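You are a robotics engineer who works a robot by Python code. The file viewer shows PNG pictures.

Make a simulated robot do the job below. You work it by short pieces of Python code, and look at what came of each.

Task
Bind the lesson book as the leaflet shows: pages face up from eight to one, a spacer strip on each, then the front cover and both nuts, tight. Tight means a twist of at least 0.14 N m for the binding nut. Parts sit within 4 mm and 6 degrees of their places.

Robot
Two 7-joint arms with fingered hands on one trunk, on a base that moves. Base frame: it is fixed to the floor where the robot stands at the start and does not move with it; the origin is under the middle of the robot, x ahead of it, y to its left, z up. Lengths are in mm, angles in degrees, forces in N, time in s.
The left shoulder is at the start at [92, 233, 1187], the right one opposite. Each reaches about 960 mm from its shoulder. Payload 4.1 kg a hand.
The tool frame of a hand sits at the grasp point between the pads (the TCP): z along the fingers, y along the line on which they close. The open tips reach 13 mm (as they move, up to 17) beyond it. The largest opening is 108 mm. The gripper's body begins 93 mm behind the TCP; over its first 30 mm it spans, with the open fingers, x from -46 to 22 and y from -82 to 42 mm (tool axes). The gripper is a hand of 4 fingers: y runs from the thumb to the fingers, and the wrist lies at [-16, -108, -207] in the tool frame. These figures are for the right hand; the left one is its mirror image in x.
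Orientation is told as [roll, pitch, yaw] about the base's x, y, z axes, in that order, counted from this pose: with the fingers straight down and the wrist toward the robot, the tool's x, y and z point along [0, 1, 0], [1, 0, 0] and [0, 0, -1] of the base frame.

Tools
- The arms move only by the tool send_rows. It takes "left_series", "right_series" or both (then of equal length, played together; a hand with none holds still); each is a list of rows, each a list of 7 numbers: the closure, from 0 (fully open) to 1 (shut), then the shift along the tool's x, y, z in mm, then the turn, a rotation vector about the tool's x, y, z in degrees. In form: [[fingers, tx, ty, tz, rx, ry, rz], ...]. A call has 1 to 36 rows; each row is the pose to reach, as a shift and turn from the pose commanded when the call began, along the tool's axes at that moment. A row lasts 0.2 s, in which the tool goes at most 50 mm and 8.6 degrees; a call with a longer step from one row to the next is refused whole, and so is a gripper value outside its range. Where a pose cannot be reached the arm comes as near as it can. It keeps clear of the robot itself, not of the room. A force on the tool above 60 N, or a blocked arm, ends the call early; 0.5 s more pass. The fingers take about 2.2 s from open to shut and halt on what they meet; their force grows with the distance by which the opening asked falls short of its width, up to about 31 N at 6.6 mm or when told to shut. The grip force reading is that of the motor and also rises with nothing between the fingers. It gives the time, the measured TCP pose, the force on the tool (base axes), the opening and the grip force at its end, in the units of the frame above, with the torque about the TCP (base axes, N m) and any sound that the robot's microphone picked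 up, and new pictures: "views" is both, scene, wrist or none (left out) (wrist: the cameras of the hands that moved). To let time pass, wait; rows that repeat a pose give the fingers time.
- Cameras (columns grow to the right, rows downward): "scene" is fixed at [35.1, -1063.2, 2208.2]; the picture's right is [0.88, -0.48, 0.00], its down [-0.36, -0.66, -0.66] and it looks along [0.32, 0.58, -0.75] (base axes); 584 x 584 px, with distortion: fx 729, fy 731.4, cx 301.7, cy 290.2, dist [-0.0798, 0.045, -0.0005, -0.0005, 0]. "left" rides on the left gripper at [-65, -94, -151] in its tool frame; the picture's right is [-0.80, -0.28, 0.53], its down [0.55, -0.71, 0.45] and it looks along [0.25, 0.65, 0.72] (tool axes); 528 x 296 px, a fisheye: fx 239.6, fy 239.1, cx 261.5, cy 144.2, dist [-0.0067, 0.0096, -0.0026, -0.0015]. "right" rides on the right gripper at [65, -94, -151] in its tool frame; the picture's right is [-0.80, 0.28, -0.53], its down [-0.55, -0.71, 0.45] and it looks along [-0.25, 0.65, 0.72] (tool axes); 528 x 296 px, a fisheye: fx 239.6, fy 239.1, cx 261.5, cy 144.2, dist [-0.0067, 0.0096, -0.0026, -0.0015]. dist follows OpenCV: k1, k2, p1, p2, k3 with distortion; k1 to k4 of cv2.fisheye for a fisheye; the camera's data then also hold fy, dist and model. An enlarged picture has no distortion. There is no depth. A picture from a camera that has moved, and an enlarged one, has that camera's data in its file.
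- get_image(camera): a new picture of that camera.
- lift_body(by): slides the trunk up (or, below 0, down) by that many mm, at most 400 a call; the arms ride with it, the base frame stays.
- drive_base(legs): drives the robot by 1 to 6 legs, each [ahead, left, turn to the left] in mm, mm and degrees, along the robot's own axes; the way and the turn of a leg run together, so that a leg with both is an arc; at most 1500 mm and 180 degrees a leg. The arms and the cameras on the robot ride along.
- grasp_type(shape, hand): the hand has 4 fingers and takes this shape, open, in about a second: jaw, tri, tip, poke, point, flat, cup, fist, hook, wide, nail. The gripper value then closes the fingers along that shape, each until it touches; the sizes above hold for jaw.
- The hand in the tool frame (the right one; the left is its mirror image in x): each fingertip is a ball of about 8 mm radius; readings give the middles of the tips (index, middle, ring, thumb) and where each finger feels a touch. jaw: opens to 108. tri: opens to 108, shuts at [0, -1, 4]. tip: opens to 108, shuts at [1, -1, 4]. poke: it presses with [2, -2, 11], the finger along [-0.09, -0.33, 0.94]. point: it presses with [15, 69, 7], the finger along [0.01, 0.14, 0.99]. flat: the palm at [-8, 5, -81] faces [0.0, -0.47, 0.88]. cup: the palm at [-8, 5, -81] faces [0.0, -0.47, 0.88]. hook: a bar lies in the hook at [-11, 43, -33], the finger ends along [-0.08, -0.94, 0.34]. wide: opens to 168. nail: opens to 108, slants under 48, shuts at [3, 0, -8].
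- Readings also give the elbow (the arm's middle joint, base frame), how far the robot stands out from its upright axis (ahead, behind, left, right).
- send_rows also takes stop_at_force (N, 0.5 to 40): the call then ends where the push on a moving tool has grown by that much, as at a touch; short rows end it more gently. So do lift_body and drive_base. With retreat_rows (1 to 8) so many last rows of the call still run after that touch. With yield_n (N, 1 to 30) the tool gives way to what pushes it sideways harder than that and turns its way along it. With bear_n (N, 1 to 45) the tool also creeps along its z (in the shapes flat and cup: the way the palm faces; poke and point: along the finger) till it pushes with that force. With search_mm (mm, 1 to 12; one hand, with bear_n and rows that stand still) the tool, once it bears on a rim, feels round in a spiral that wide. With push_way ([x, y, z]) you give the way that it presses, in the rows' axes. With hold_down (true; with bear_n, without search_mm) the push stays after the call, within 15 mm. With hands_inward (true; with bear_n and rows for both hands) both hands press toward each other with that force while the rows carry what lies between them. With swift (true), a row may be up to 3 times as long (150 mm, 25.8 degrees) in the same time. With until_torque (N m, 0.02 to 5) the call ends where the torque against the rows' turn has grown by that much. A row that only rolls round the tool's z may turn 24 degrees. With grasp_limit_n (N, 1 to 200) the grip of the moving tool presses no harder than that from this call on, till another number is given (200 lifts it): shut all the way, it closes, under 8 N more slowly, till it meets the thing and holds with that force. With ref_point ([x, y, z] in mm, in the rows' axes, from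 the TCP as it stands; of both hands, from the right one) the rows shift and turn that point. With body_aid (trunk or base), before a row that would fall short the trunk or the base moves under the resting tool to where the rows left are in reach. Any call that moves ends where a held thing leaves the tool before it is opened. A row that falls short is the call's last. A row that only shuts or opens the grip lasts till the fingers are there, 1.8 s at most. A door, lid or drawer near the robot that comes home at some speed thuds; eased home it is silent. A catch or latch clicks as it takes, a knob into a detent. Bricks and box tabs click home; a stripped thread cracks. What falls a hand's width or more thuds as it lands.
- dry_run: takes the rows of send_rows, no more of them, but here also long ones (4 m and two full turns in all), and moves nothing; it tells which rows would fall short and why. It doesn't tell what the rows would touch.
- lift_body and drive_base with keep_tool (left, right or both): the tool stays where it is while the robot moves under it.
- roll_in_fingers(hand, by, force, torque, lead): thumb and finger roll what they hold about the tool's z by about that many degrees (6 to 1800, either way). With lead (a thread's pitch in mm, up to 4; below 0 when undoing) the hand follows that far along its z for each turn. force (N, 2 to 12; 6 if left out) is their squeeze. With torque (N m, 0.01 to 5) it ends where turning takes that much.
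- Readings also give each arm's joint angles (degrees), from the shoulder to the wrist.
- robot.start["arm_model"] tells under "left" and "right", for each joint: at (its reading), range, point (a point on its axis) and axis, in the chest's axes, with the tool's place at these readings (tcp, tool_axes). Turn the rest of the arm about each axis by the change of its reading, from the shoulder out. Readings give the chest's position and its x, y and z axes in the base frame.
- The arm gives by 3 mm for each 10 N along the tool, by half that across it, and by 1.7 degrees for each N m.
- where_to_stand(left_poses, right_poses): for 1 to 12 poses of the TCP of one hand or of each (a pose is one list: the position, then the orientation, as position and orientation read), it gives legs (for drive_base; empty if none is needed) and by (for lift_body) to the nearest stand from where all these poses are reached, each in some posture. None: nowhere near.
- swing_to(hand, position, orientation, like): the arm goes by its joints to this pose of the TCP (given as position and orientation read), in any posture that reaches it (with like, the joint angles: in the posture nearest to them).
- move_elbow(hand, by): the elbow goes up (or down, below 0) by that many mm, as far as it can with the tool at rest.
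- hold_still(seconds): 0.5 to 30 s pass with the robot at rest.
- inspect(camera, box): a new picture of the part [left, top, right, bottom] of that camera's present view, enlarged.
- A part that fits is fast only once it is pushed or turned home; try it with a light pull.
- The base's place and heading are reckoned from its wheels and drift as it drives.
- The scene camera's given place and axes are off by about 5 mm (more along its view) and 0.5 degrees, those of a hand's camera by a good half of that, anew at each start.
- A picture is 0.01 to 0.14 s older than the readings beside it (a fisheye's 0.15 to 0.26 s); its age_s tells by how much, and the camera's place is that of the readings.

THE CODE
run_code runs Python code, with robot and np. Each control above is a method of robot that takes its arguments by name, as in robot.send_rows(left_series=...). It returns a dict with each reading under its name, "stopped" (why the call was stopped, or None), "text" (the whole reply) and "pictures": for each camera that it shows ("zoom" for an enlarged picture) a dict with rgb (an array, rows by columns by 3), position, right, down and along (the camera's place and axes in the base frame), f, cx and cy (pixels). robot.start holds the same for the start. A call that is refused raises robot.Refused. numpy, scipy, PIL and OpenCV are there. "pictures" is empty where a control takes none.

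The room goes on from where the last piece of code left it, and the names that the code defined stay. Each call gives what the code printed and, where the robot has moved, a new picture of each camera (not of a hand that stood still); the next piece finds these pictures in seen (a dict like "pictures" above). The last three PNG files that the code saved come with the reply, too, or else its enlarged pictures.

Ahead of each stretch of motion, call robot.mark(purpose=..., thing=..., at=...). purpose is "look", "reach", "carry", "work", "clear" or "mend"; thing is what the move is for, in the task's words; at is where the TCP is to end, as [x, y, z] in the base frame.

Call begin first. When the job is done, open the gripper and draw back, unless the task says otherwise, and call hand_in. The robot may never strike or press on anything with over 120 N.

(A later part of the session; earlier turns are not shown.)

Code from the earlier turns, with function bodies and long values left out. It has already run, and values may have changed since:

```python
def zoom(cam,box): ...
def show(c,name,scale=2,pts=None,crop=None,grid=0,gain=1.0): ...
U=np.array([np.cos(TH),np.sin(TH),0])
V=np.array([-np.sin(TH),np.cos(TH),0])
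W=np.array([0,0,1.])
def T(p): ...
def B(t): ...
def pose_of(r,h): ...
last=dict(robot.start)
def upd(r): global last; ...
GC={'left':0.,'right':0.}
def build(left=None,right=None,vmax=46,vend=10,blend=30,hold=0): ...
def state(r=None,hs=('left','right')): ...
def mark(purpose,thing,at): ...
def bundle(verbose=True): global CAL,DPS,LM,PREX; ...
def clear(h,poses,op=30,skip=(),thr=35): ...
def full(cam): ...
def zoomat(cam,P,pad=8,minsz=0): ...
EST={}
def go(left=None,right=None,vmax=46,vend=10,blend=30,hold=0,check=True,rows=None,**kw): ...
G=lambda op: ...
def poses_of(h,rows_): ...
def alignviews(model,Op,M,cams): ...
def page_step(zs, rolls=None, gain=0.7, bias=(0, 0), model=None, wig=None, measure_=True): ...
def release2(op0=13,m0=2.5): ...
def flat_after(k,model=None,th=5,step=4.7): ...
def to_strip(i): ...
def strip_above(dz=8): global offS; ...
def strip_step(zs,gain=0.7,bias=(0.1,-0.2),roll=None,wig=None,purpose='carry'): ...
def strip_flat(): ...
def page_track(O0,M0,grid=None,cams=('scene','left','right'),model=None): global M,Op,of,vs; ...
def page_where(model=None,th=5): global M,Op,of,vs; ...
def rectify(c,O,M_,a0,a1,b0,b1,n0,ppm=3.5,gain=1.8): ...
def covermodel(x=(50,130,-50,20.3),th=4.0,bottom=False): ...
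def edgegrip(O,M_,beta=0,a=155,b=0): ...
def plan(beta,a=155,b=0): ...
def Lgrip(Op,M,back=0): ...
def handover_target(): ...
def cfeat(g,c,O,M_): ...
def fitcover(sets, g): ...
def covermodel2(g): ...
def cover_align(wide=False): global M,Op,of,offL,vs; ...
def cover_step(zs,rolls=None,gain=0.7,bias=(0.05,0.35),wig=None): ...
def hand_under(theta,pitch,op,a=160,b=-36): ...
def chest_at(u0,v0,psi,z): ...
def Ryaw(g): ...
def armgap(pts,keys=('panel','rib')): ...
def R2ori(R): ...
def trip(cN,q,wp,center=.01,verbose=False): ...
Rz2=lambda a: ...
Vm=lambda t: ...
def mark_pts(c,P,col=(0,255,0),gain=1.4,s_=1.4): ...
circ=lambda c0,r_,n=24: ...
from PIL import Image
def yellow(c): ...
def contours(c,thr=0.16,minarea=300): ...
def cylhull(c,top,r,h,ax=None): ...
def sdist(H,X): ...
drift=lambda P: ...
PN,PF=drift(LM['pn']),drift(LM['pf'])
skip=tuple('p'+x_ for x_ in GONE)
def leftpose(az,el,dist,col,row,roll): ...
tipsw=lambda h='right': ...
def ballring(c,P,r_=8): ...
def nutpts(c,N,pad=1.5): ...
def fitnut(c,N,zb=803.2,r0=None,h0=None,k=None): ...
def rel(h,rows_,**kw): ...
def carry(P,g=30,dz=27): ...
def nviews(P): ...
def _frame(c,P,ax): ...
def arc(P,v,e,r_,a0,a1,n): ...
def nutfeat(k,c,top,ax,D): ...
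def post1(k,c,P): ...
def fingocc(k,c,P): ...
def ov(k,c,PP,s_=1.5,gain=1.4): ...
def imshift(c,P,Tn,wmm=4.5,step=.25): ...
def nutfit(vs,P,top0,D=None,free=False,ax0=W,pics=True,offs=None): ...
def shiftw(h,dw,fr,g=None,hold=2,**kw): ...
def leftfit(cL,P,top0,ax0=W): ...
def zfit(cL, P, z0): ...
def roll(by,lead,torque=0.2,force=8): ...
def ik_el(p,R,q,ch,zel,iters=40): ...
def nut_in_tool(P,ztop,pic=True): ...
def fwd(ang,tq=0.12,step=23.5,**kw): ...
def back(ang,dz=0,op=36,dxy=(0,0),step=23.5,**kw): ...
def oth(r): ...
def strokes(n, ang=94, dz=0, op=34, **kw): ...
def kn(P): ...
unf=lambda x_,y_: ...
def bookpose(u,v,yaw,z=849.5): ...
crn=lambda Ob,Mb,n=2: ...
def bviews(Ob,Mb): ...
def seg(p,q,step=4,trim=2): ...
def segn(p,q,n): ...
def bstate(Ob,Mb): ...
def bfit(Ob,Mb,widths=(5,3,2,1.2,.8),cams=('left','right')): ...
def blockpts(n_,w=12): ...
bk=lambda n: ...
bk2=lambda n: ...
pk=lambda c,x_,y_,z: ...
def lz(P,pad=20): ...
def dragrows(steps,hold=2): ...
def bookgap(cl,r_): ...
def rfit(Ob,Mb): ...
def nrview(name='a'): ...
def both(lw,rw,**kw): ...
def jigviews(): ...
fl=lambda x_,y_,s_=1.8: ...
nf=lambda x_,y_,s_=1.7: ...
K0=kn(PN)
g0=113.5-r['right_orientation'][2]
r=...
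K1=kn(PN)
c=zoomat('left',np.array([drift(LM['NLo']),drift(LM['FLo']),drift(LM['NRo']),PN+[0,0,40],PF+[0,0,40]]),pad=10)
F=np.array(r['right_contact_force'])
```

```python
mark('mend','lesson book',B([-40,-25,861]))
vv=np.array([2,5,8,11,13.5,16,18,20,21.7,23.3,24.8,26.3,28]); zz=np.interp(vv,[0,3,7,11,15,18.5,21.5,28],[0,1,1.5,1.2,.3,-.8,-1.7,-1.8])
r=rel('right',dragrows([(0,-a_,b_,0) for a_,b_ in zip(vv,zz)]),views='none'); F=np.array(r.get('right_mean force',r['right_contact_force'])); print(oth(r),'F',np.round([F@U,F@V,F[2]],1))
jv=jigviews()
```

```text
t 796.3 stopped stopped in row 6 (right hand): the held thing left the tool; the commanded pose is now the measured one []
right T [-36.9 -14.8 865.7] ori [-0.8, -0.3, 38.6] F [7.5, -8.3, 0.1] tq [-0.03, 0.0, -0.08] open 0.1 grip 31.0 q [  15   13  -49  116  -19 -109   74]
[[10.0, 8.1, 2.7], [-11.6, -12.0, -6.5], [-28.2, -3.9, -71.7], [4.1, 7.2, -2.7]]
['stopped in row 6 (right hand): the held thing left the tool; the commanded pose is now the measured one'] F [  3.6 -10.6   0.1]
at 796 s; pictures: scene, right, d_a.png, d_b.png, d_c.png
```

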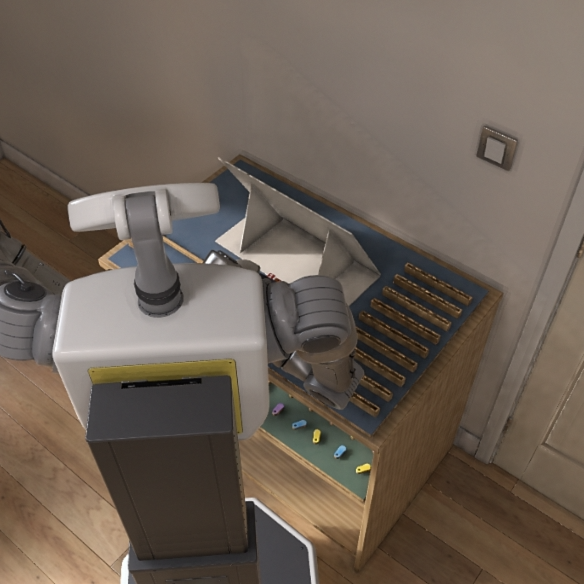

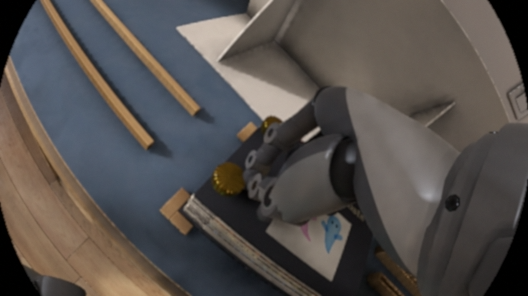

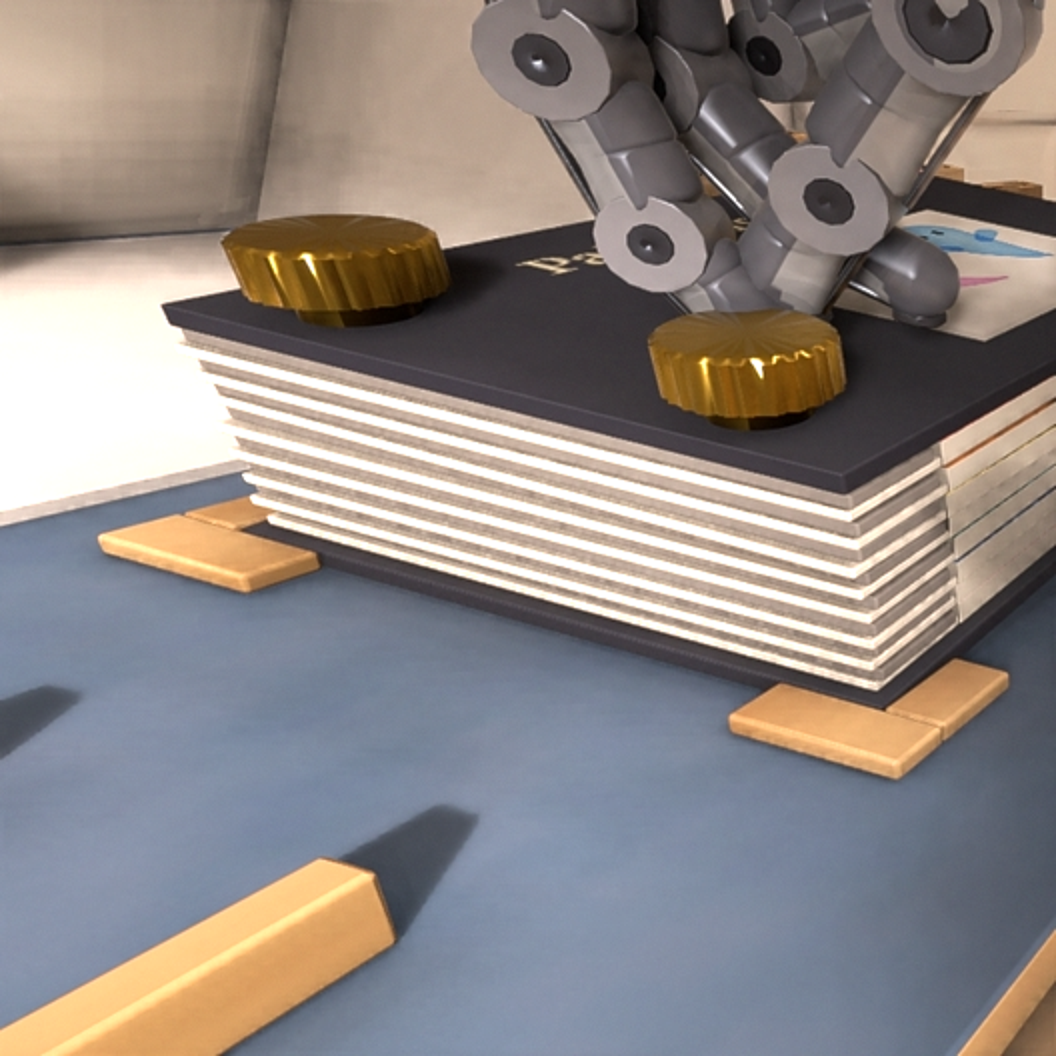

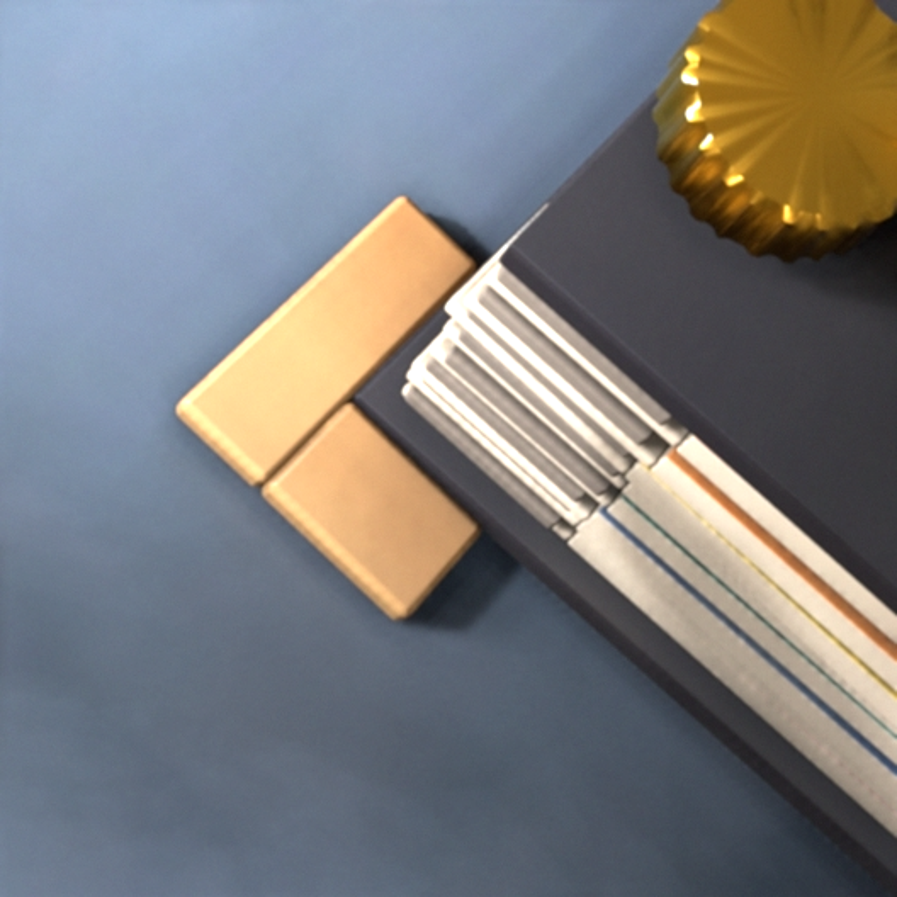

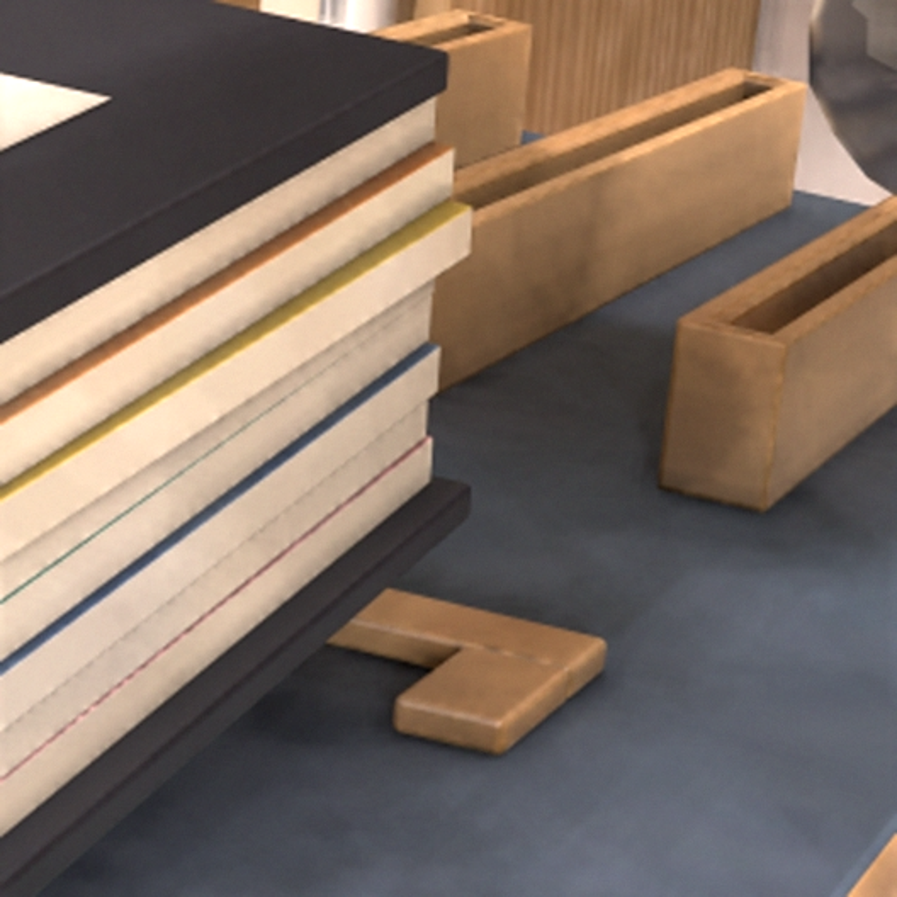

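```python
r=rel('right',dragrows([(-.3,-1.5,-.6,0),(-.6,-3.2,-1.3,0),(-.8,-4.8,-2,0),(-1,-6.3,-2.6,0),(-1,-7.8,-3,0),(-1,-9.3,-3,0),(-1,-11,-3,0),(-1,-13,-3,0)]),views='none'); F=np.array(r.get('right_mean force',r['right_contact_force'])); print(oth(r),'F',np.round([F@U,F@V,F[2]],1),r.get('right_touch'))
jv=jigviews()
```

```text
t 798.8 stopped None ['right_touch: [[14.9, 11.4, 0.4], -, -, -]']
right T [-35.9 -26.1 862.3] ori [-0.8, -0.2, 38.6] F [8.4, -1.4, 0.5] tq [0.01, -0.02, -0.16] open 0.1 grip 30.9 q [  13   14  -49  118  -19 -109   74]
[[14.1, 8.7, 4.1], [-10.6, -12.9, -6.5], [-28.2, -3.9, -71.7], [6.1, 15.7, -5.7]]
[] F [ 7.2 -5.4  0.1] [[14.9, 11.4, 0.4], None, None, None]
at 799 s; pictures: scene, right, d_a.png, d_b.png, d_c.png
```

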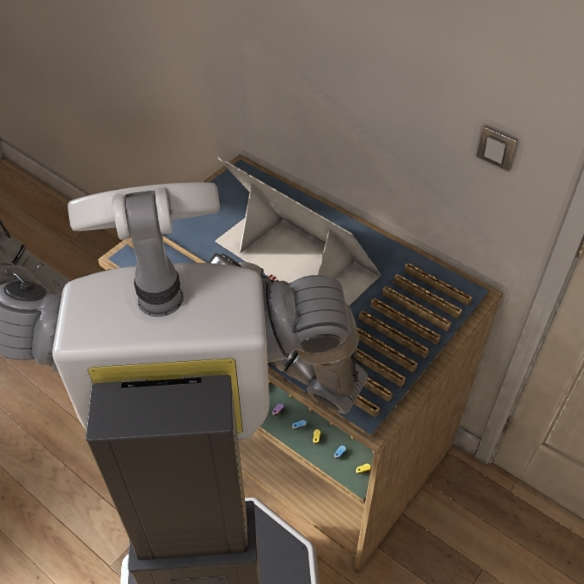

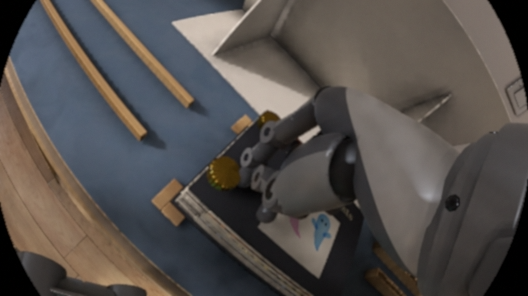

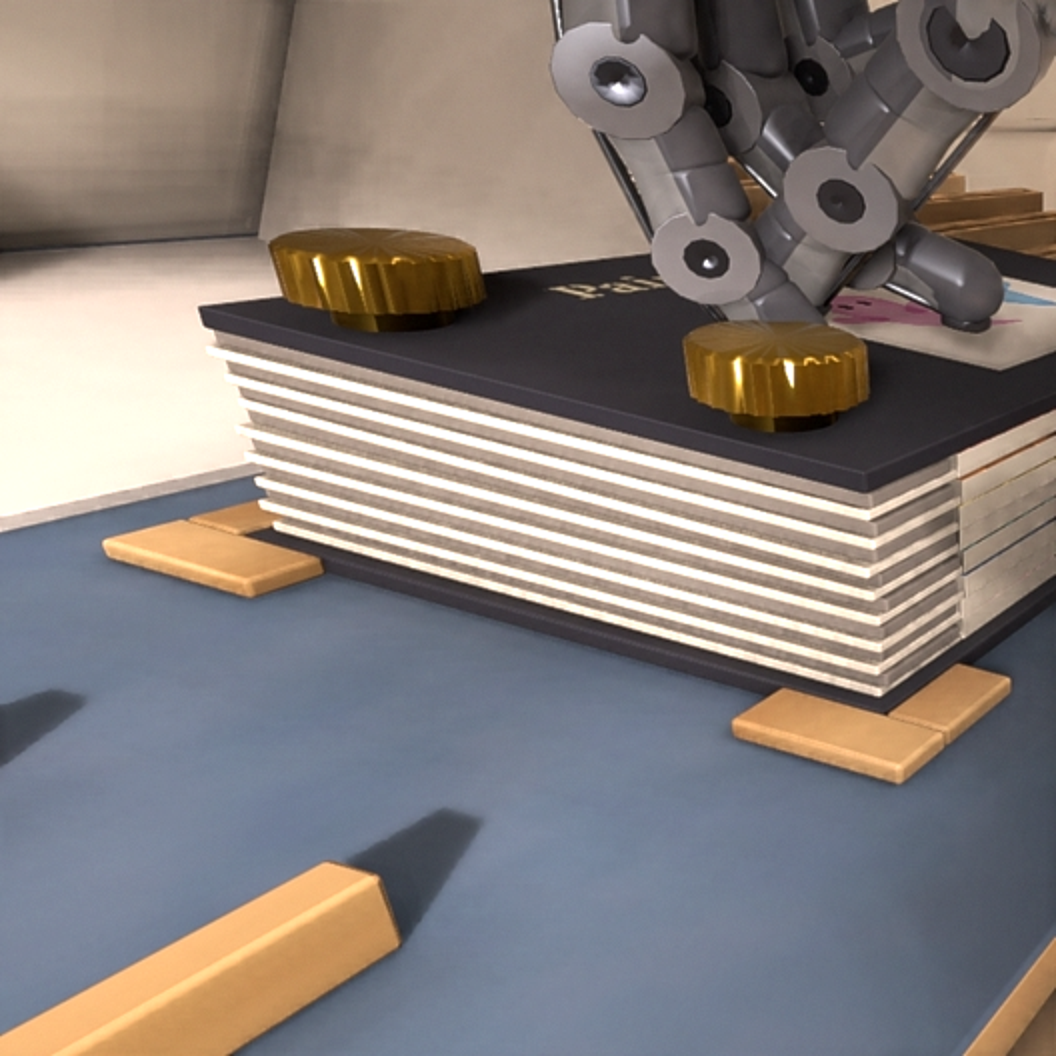

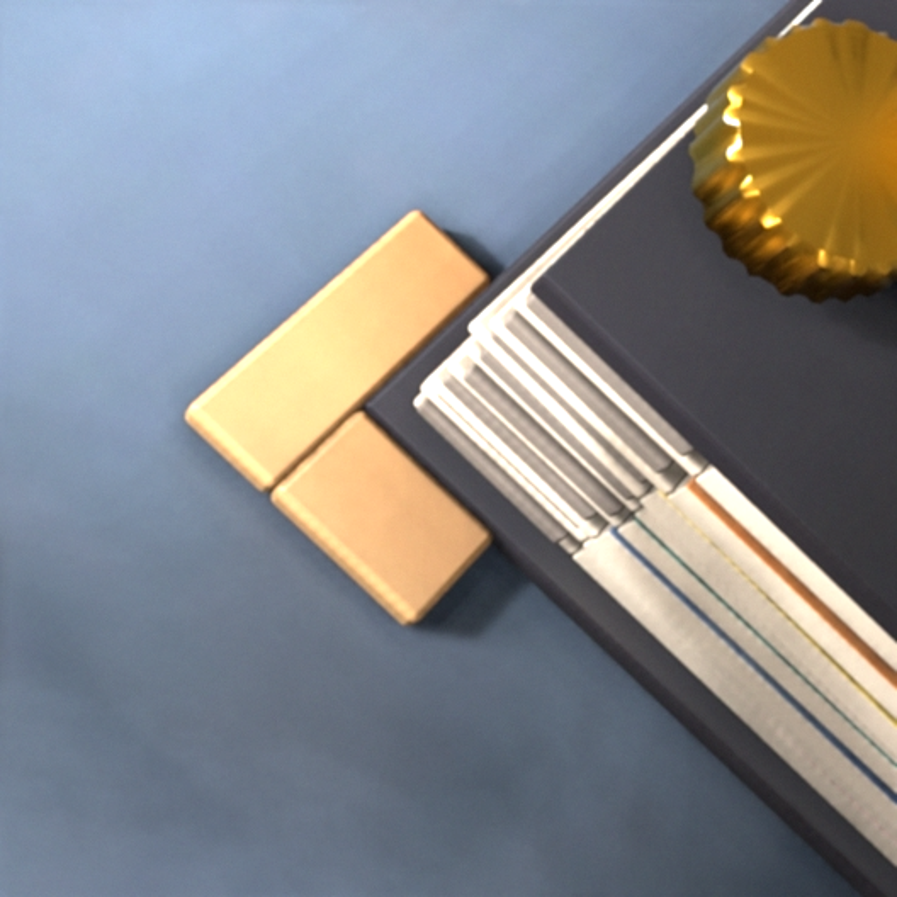

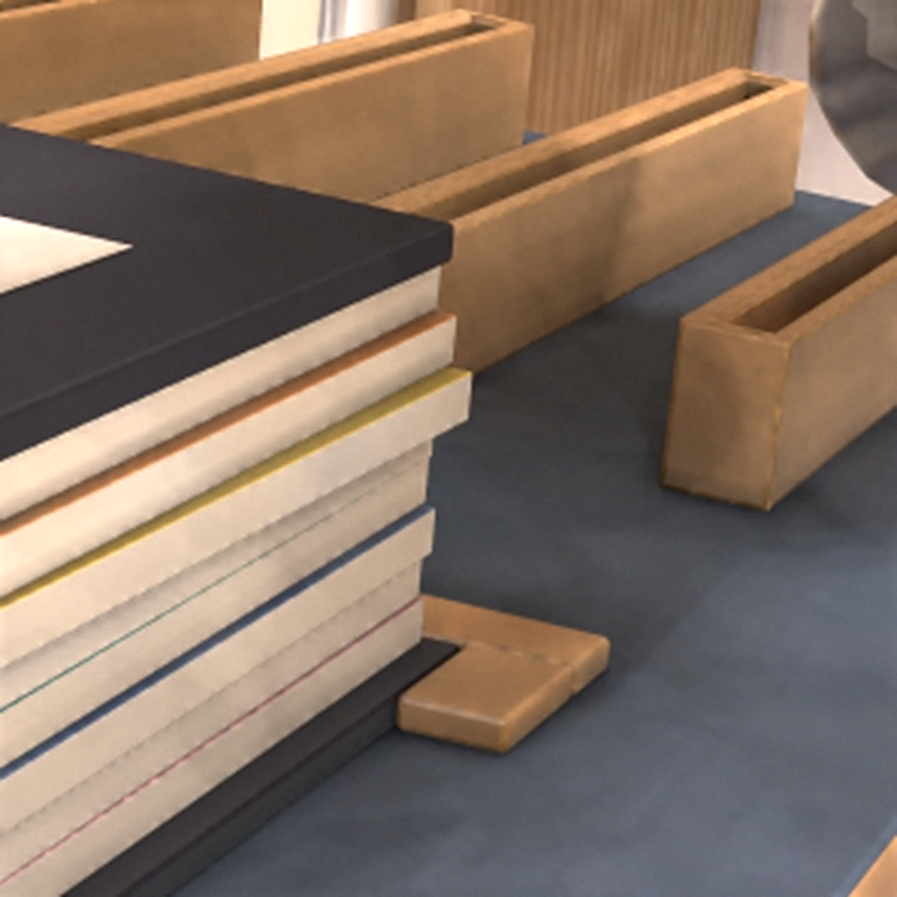

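```python
EST.clear(); p,R=pose_of(last,'right'); PFr=B([39.0,4.6,863.7])
wr=[(1,p+4*U-7*V+2*W,R),(1,p+8*U-9*V+22*W,Ryaw(68)),(G(70),B([10,-8,890]),Ryaw(42)),(G(90),PFr+[0,0,22],Ryaw(15))]
rows=build(None,wr,30,8,6,2); print(np.round(rows['right_series'],1))
pr_=poses_of('right',rows['right_series']); print(clear('right',pr_,80,skip+('posts','table','strips'),70))
mark('reach','second binding nut',PFr)
r=go(rows=rows,views='none'); print(oth(r),r['right_fingertips'])
r=upd(robot.grasp_type(shape='tip',hand='right')); GC['right']=0; state(r,['right']); print(r['right_fingertips'])
t2=nut_in_tool(PFr,863.7)
K1=kn(PN); K20=kn(PF); show(np.vstack([K0[150:400],K1[150:400],K20[150:400]]),'/tmp/d_a.png',1.6,gain=1.7)
```

```text
[[  1.   -8.5   2.8  -6.2   0.    0.2  -1.5]
 [  1.  -10.7   5.3 -20.1   0.1   0.7  -6.4]
 [  0.9  -8.3  12.8 -22.8   0.1   0.8 -11.3]
 [  0.8  -5.3  21.1 -23.9   0.1   0.8 -16.2]
 [  0.6  -2.2  29.4 -25.    0.    0.8 -21.2]
 [  0.5   0.9  37.6 -26.1   0.    0.8 -26.1]
 [  0.4   4.   45.9 -27.2  -0.    0.8 -31. ]
 [  0.3   5.7  52.6 -27.1  -0.1   0.8 -35.9]
 [  0.3   6.6  58.3 -26.3  -0.1   0.8 -40.9]
 [  0.3   7.4  64.  -25.5  -0.1   0.8 -45.8]
 [  0.2   8.3  69.7 -24.7  -0.2   0.8 -50.7]
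 [  0.2   9.1  75.3 -24.   -0.2   0.8 -55.5]
 [  0.2   9.7  78.9 -23.5  -0.2   0.8 -58.6]
 [  0.2   9.9  80.4 -23.3  -0.2   0.8 -59.9]
 [  0.2   9.9  80.4 -23.3  -0.2   0.8 -59.9]
 [  0.2   9.9  80.4 -23.3  -0.2   0.8 -59.9]]
{'panel': 55}
t 802.5 rows 16 stopped None []
right T [ 35.5   7.9 885.3] ori [-0.3, -0.3, 98.7] F [-0.2, 0.4, 0.3] tq [0.0, -0.01, 0.01] open 86.9 grip 0.1 q [ 23  39 -43 121  27 -72  30]
[] [[10.2, 52.3, 3.8], [-8.7, 51.6, 3.6], [-26.7, -8.0, -59.6], [-5.3, -51.6, 2.7]]
right T [ 35.4   7.8 885.3] ori [-0.3, -0.3, 98.7] F [-0.3, -0.3, 0.0] tq [-0.02, 0.0, -0.03] open 106.2 grip 0.0 q [ 23  39 -43 121  27 -72  30]
[[0.0, 61.6, 3.1], [-8.3, -3.2, -48.9], [-26.7, -8.0, -59.6], [-7.0, -59.9, 2.1]]
nut top T [ 39.2   3.4 863.7] in tool [-4.74 -3.39 21.61] good 53 92
at 803 s; pictures: scene, right, d_b.png, d_a.png
```

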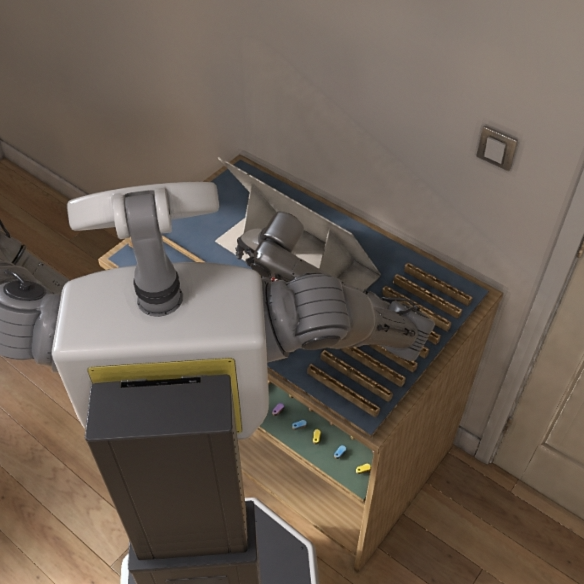

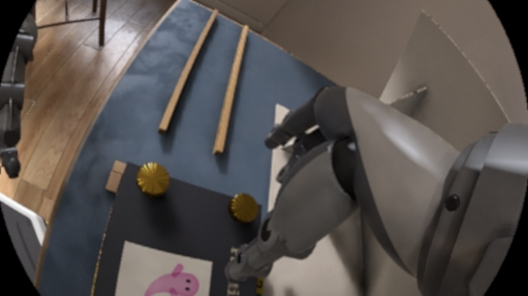

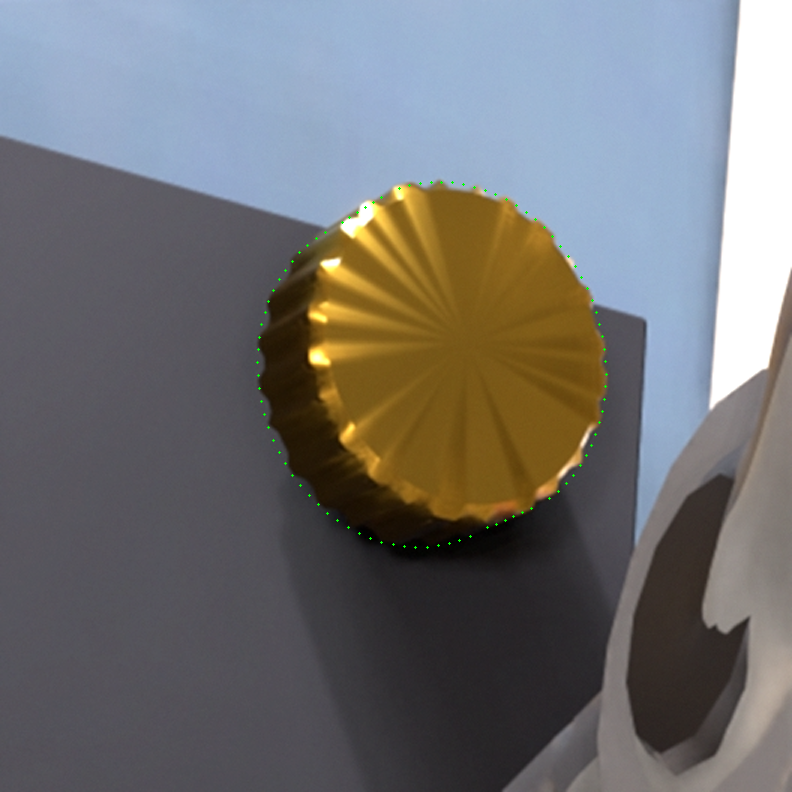

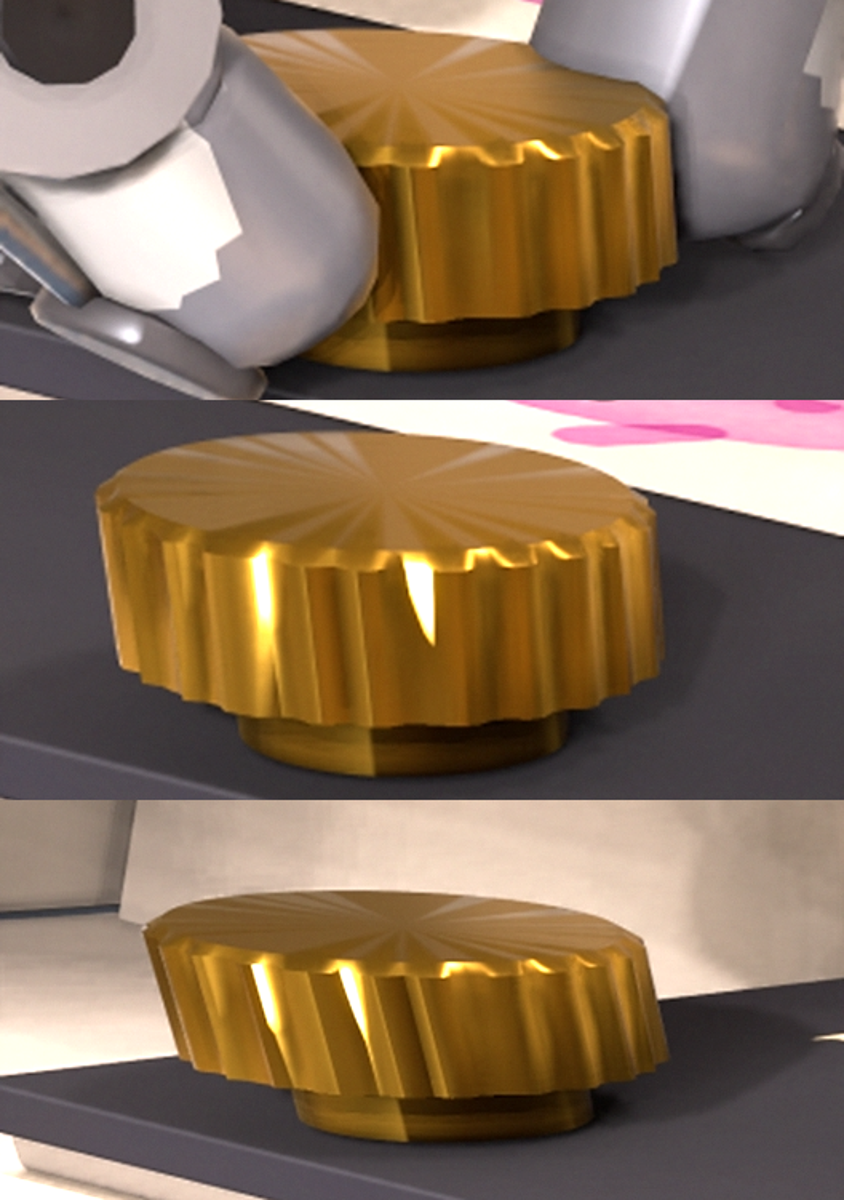

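```python
g=G(34)
r=rel('right',[[G(80),-2,-1.3,3,0,0,0],[G(60),-3.3,-2.1,7,0,0,0],[G(45),-3.6,-2.3,12,0,0,0],[g,-3.6,-2.3,16.5,0,0,0],[g,-3.6,-2.3,19.5,0,0,0],[g,-3.6,-2.3,21.4,0,0,0],[g,-3.6,-2.3,21.4,0,0,0],[g,-3.6,-2.3,21.4,0,0,0]],views='none')
t2=nut_in_tool(PFr,863.7); cc_=zoomat('right',np.array([PFr,*tipsw()[[0,3]]]),pad=18)
Image.fromarray(mark_pts(cc_,np.vstack([circ(t2,13),*[ballring(cc_,t_,7.3) for t_ in tipsw()[[0,3]]]]),gain=1.6)).save('/tmp/d_b.png')
show(lz(PF+[0,0,4],24),'/tmp/d_a.png',1.5,gain=1.6)
```

```text
t 805.5 stopped None []
right T [ 38.7   4.6 864.4] ori [-0.3, -0.3, 98.7] F [-0.2, -0.1, 0.5] tq [-0.05, -0.03, 0.0] open 33.2 grip 0.1 q [ 21  38 -43 119  26 -69  28]
[[-0.3, 25.0, 4.9], [-9.3, -4.4, -50.5], [-26.7, -8.0, -59.6], [-1.5, -25.6, 3.6]]
nut top T [ 39.4   4.1 863.7] in tool [-0.8  -0.29  0.7 ] good 68 92
at 806 s; pictures: scene, right, d_b.png, d_a.png
```

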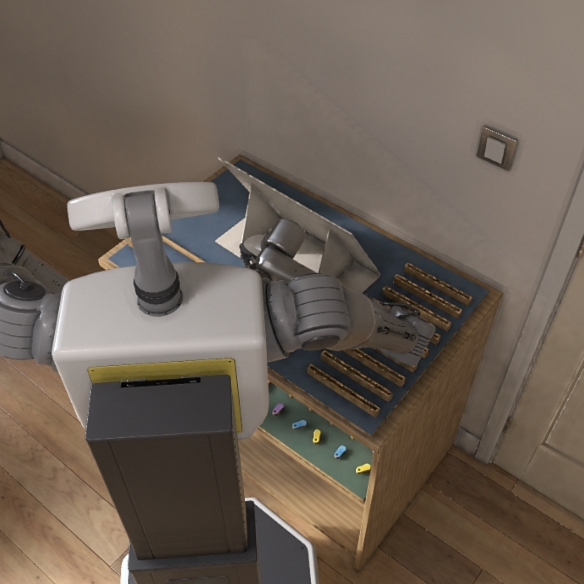

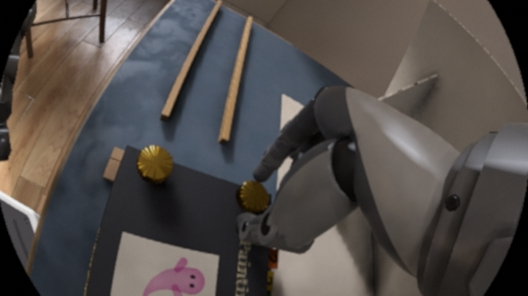

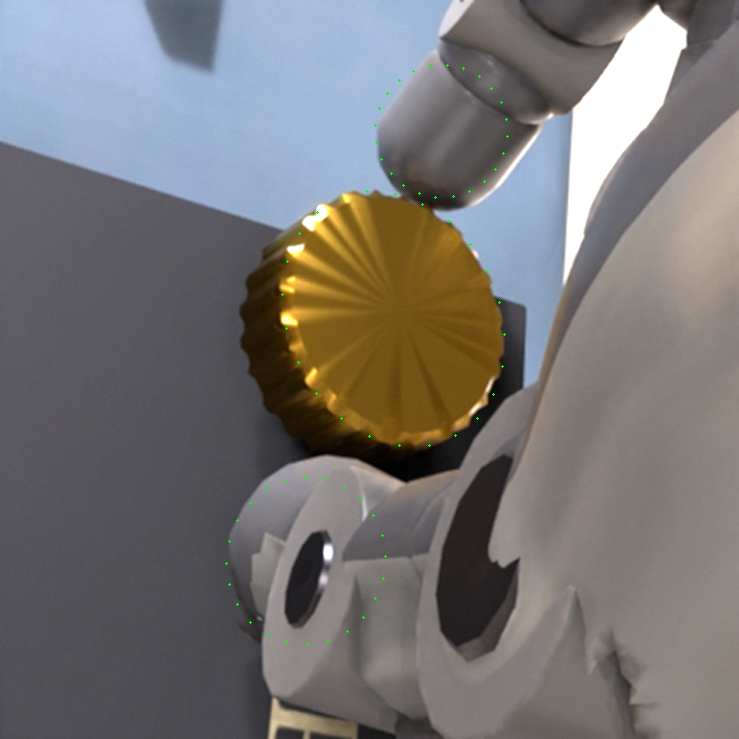

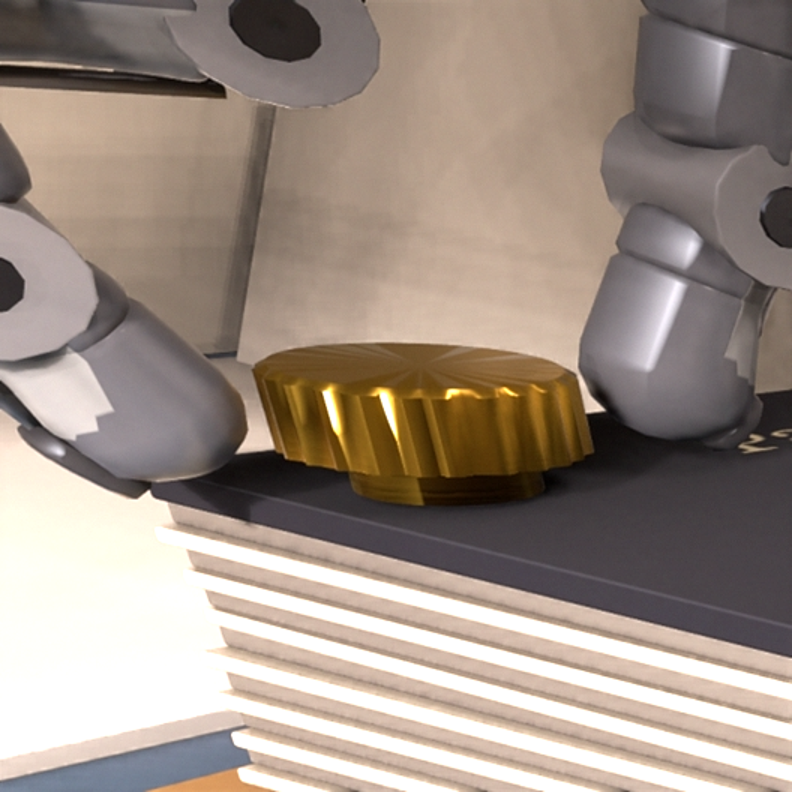

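```python
def quick(ang=32,N=25):
    g=G(17.5)
    r1=upd(robot.send_rows(right_series=[[g,0,0,0,0,0,0]],grasp_limit_n=N,views='none'))
    if np.hypot(*r1['right_contact_force'][:2])>4.5: r2=r1; print('side load too high, no twist')
    else: r2=upd(robot.send_rows(right_series=[[g,0,0,0,0,0,ang/2],[g,0,0,0,0,0,ang]],views='none'))
    r3=upd(robot.send_rows(right_series=[[G(38),0,0,0,0,0,0]],views='none')); GC['right']=G(38); EST.clear()
    for r_ in(r1,r2,r3): print(r_['time_s'],r_['stopped'],oth(r_)); state(r_,['right'])
    return r1,r2,r3
mark('work','second binding nut',PFr)
Ka=kn(PF); rs=quick(); Kb=kn(PF)
show(np.vstack([Ka[150:400],Kb[150:400]]),'/tmp/d_a.png',1.6,gain=1.7)
```

```text
806.8 None []
right T [ 38.8   4.8 864.1] ori [-0.3, -0.3, 98.8] F [2.1, -0.4, 0.0] tq [0.0, -0.06, 0.1] open 19.9 grip 20.1 q [ 21  38 -43 119  26 -68  28]
807.7 None []
right T [ 36.5   6.9 865.8] ori [0.5, -0.1, 66.8] F [-3.6, 1.7, -1.1] tq [0.06, 0.03, -0.03] open 20.9 grip 17.9 q [ 18  26 -42 117   3 -86  52]
809.4 None []
right T [ 36.    4.8 866.4] ori [0.1, -0.1, 66.9] F [-1.1, -0.5, -1.0] tq [-0.02, 0.02, 0.02] open 39.4 grip 0.1 q [ 18  26 -42 117   2 -87  52]
at 809 s; pictures: scene, right, d_a.png
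```

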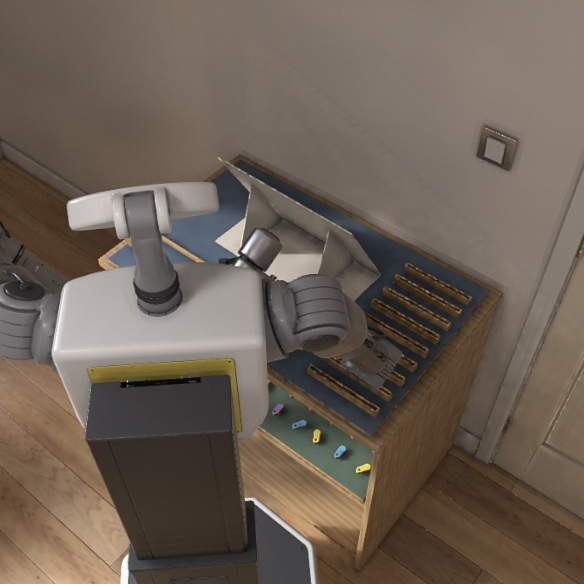

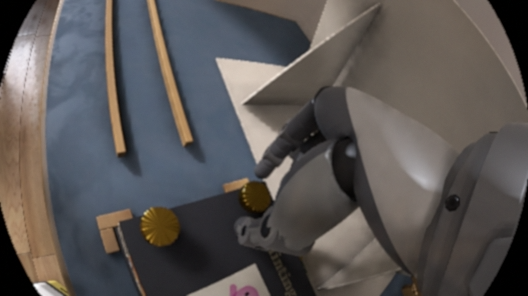

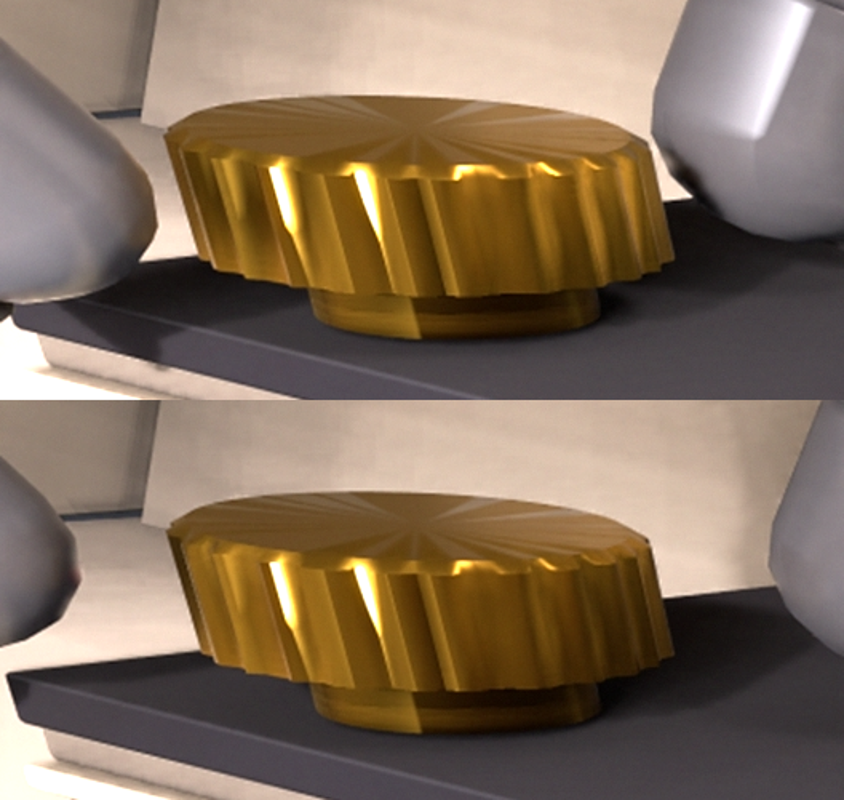

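```python
EST.clear(); p,R=pose_of(last,'right'); PNr=B([-40.7,3.9,863.7]); g=G(36)
mark('reach','first binding nut',PNr)
r=go(right=[(g,p+[0,0,22],Ryaw(42)),(g,PNr+[0,0,24]-1.5*U,Ryaw(18)),(g,PNr+[0,0,17]-1.5*U,Ryaw(15))],vmax=32,vend=8,blend=10,hold=2,views='none'); print(oth(r))
t1=nut_in_tool(PNr,863.7)
```

```text
t 811.5 rows 10 stopped None []
right T [-41.3   4.7 879.4] ori [-0.1, 0.3, 98.6] F [0.0, 0.1, 0.3] tq [0.0, 0.0, 0.0] open 37.3 grip 0.1 q [ 19  33 -48 127  17 -78  34]
[]
nut top T [-40.7   3.4 863.7] in tool [-0.86 -0.94 15.71] good 52 82
at 812 s; pictures: scene, right, d_b.png
```

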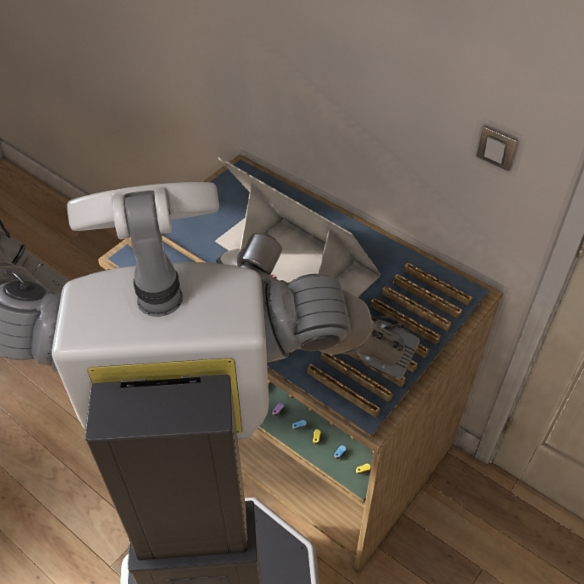

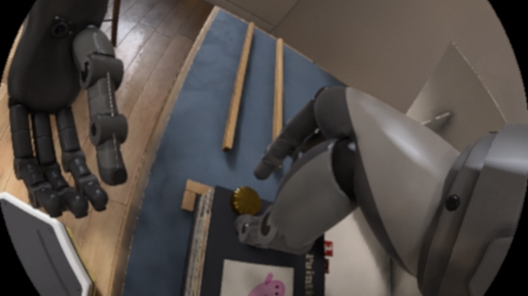

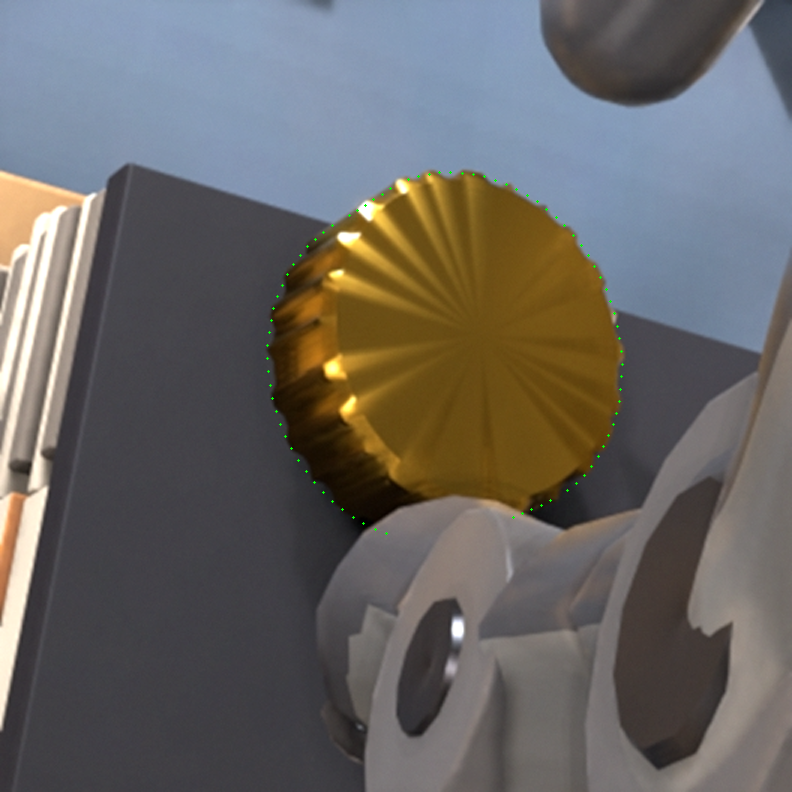

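```python
g=G(34)
r=rel('right',[[g,0,0,8,0,0,0],[g,0,0,13,0,0,0],[g,0,0,15.8,0,0,0],[g,0,0,15.8,0,0,0]],views='none')
t1=nut_in_tool(PNr,863.7); print(r['right_fingertips'])
Ka=kn(PN); show(Ka,'/tmp/d_a.png',1.4,gain=1.6)
```

```text
t 812.8 stopped None []
right T [-41.8   2.9 863.3] ori [-0.1, 0.3, 98.6] F [-0.4, 0.2, 0.0] tq [0.03, 0.01, -0.01] open 34.8 grip 0.1 q [ 18  33 -49 125  16 -76  34]
[[-0.1, 25.4, 3.8], [-9.6, -4.3, -50.6], [-27.5, -7.3, -59.8], [-2.1, -26.1, 3.8]]
nut top T [-38.8   3.5 863.7] in tool [-2.75  1.29 -0.4 ] good 70 92
[[-0.1, 25.4, 3.8], [-9.6, -4.3, -50.6], [-27.5, -7.3, -59.8], [-2.1, -26.1, 3.8]]
at 813 s; pictures: scene, right, d_b.png, d_a.png
```

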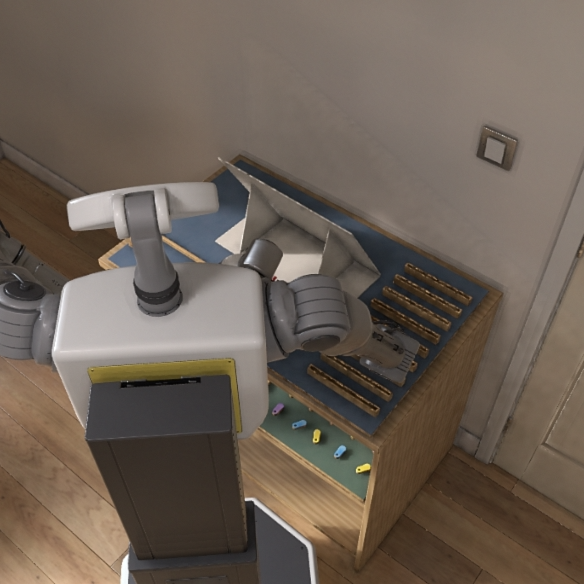

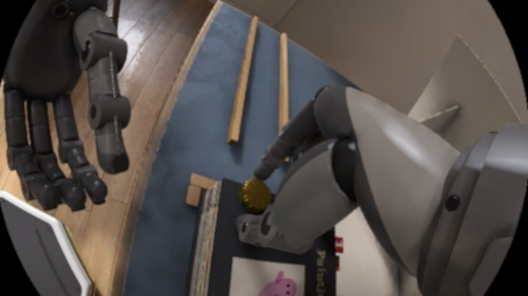

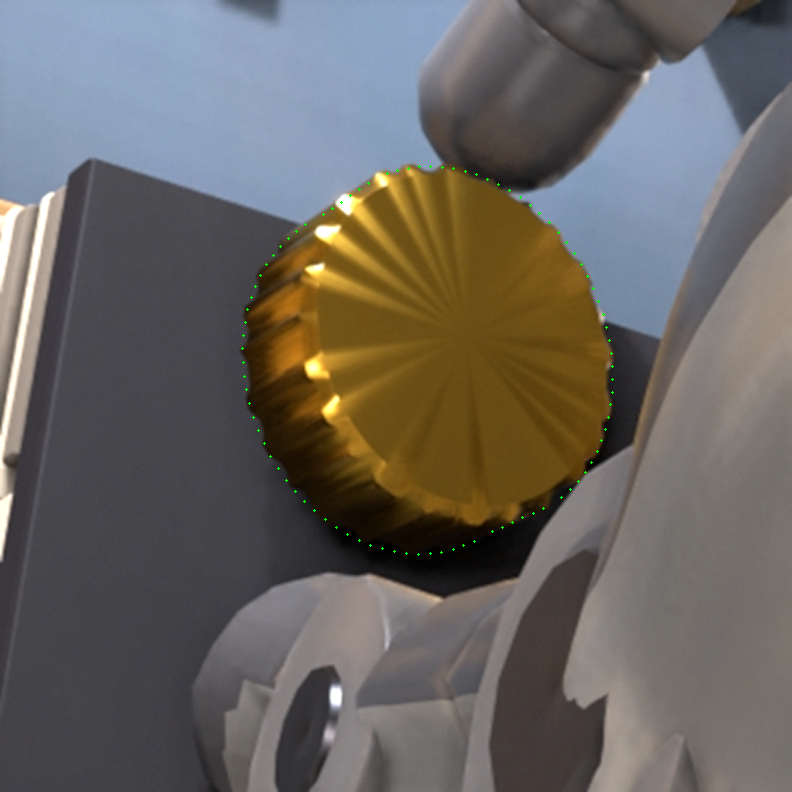

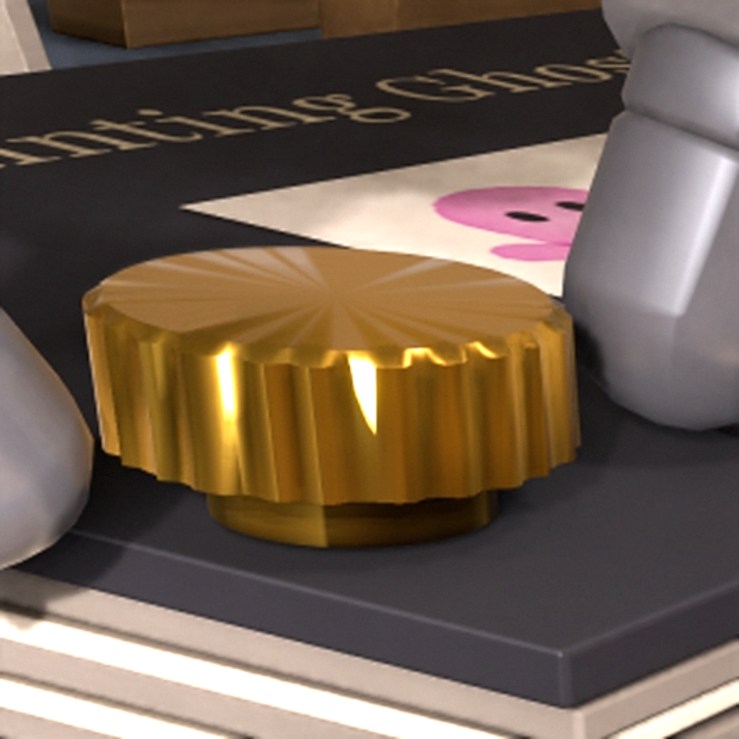

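```python
r=rel('right',[[g,-1.3,1.2,0,0,0,0]]*2,views='none')
t1=nut_in_tool(PNr,863.7,pic=False)
```

```text
t 813.2 stopped None []
right T [-40.    4.4 863. ] ori [-0.1, 0.3, 98.6] F [-0.9, 0.2, -0.2] tq [0.02, 0.03, 0.01] open 35.7 grip 0.1 q [ 18  32 -48 125  16 -76  33]
[[-0.1, 25.4, 3.8], [-9.6, -4.3, -50.6], [-27.5, -7.3, -59.8], [-2.3, -25.2, 2.8]]
nut top T [-38.3   4.4 863.7] in tool [-1.61  0.38 -0.7 ] good 67 92
at 813 s; pictures: scene, 1650_zoom.png
```

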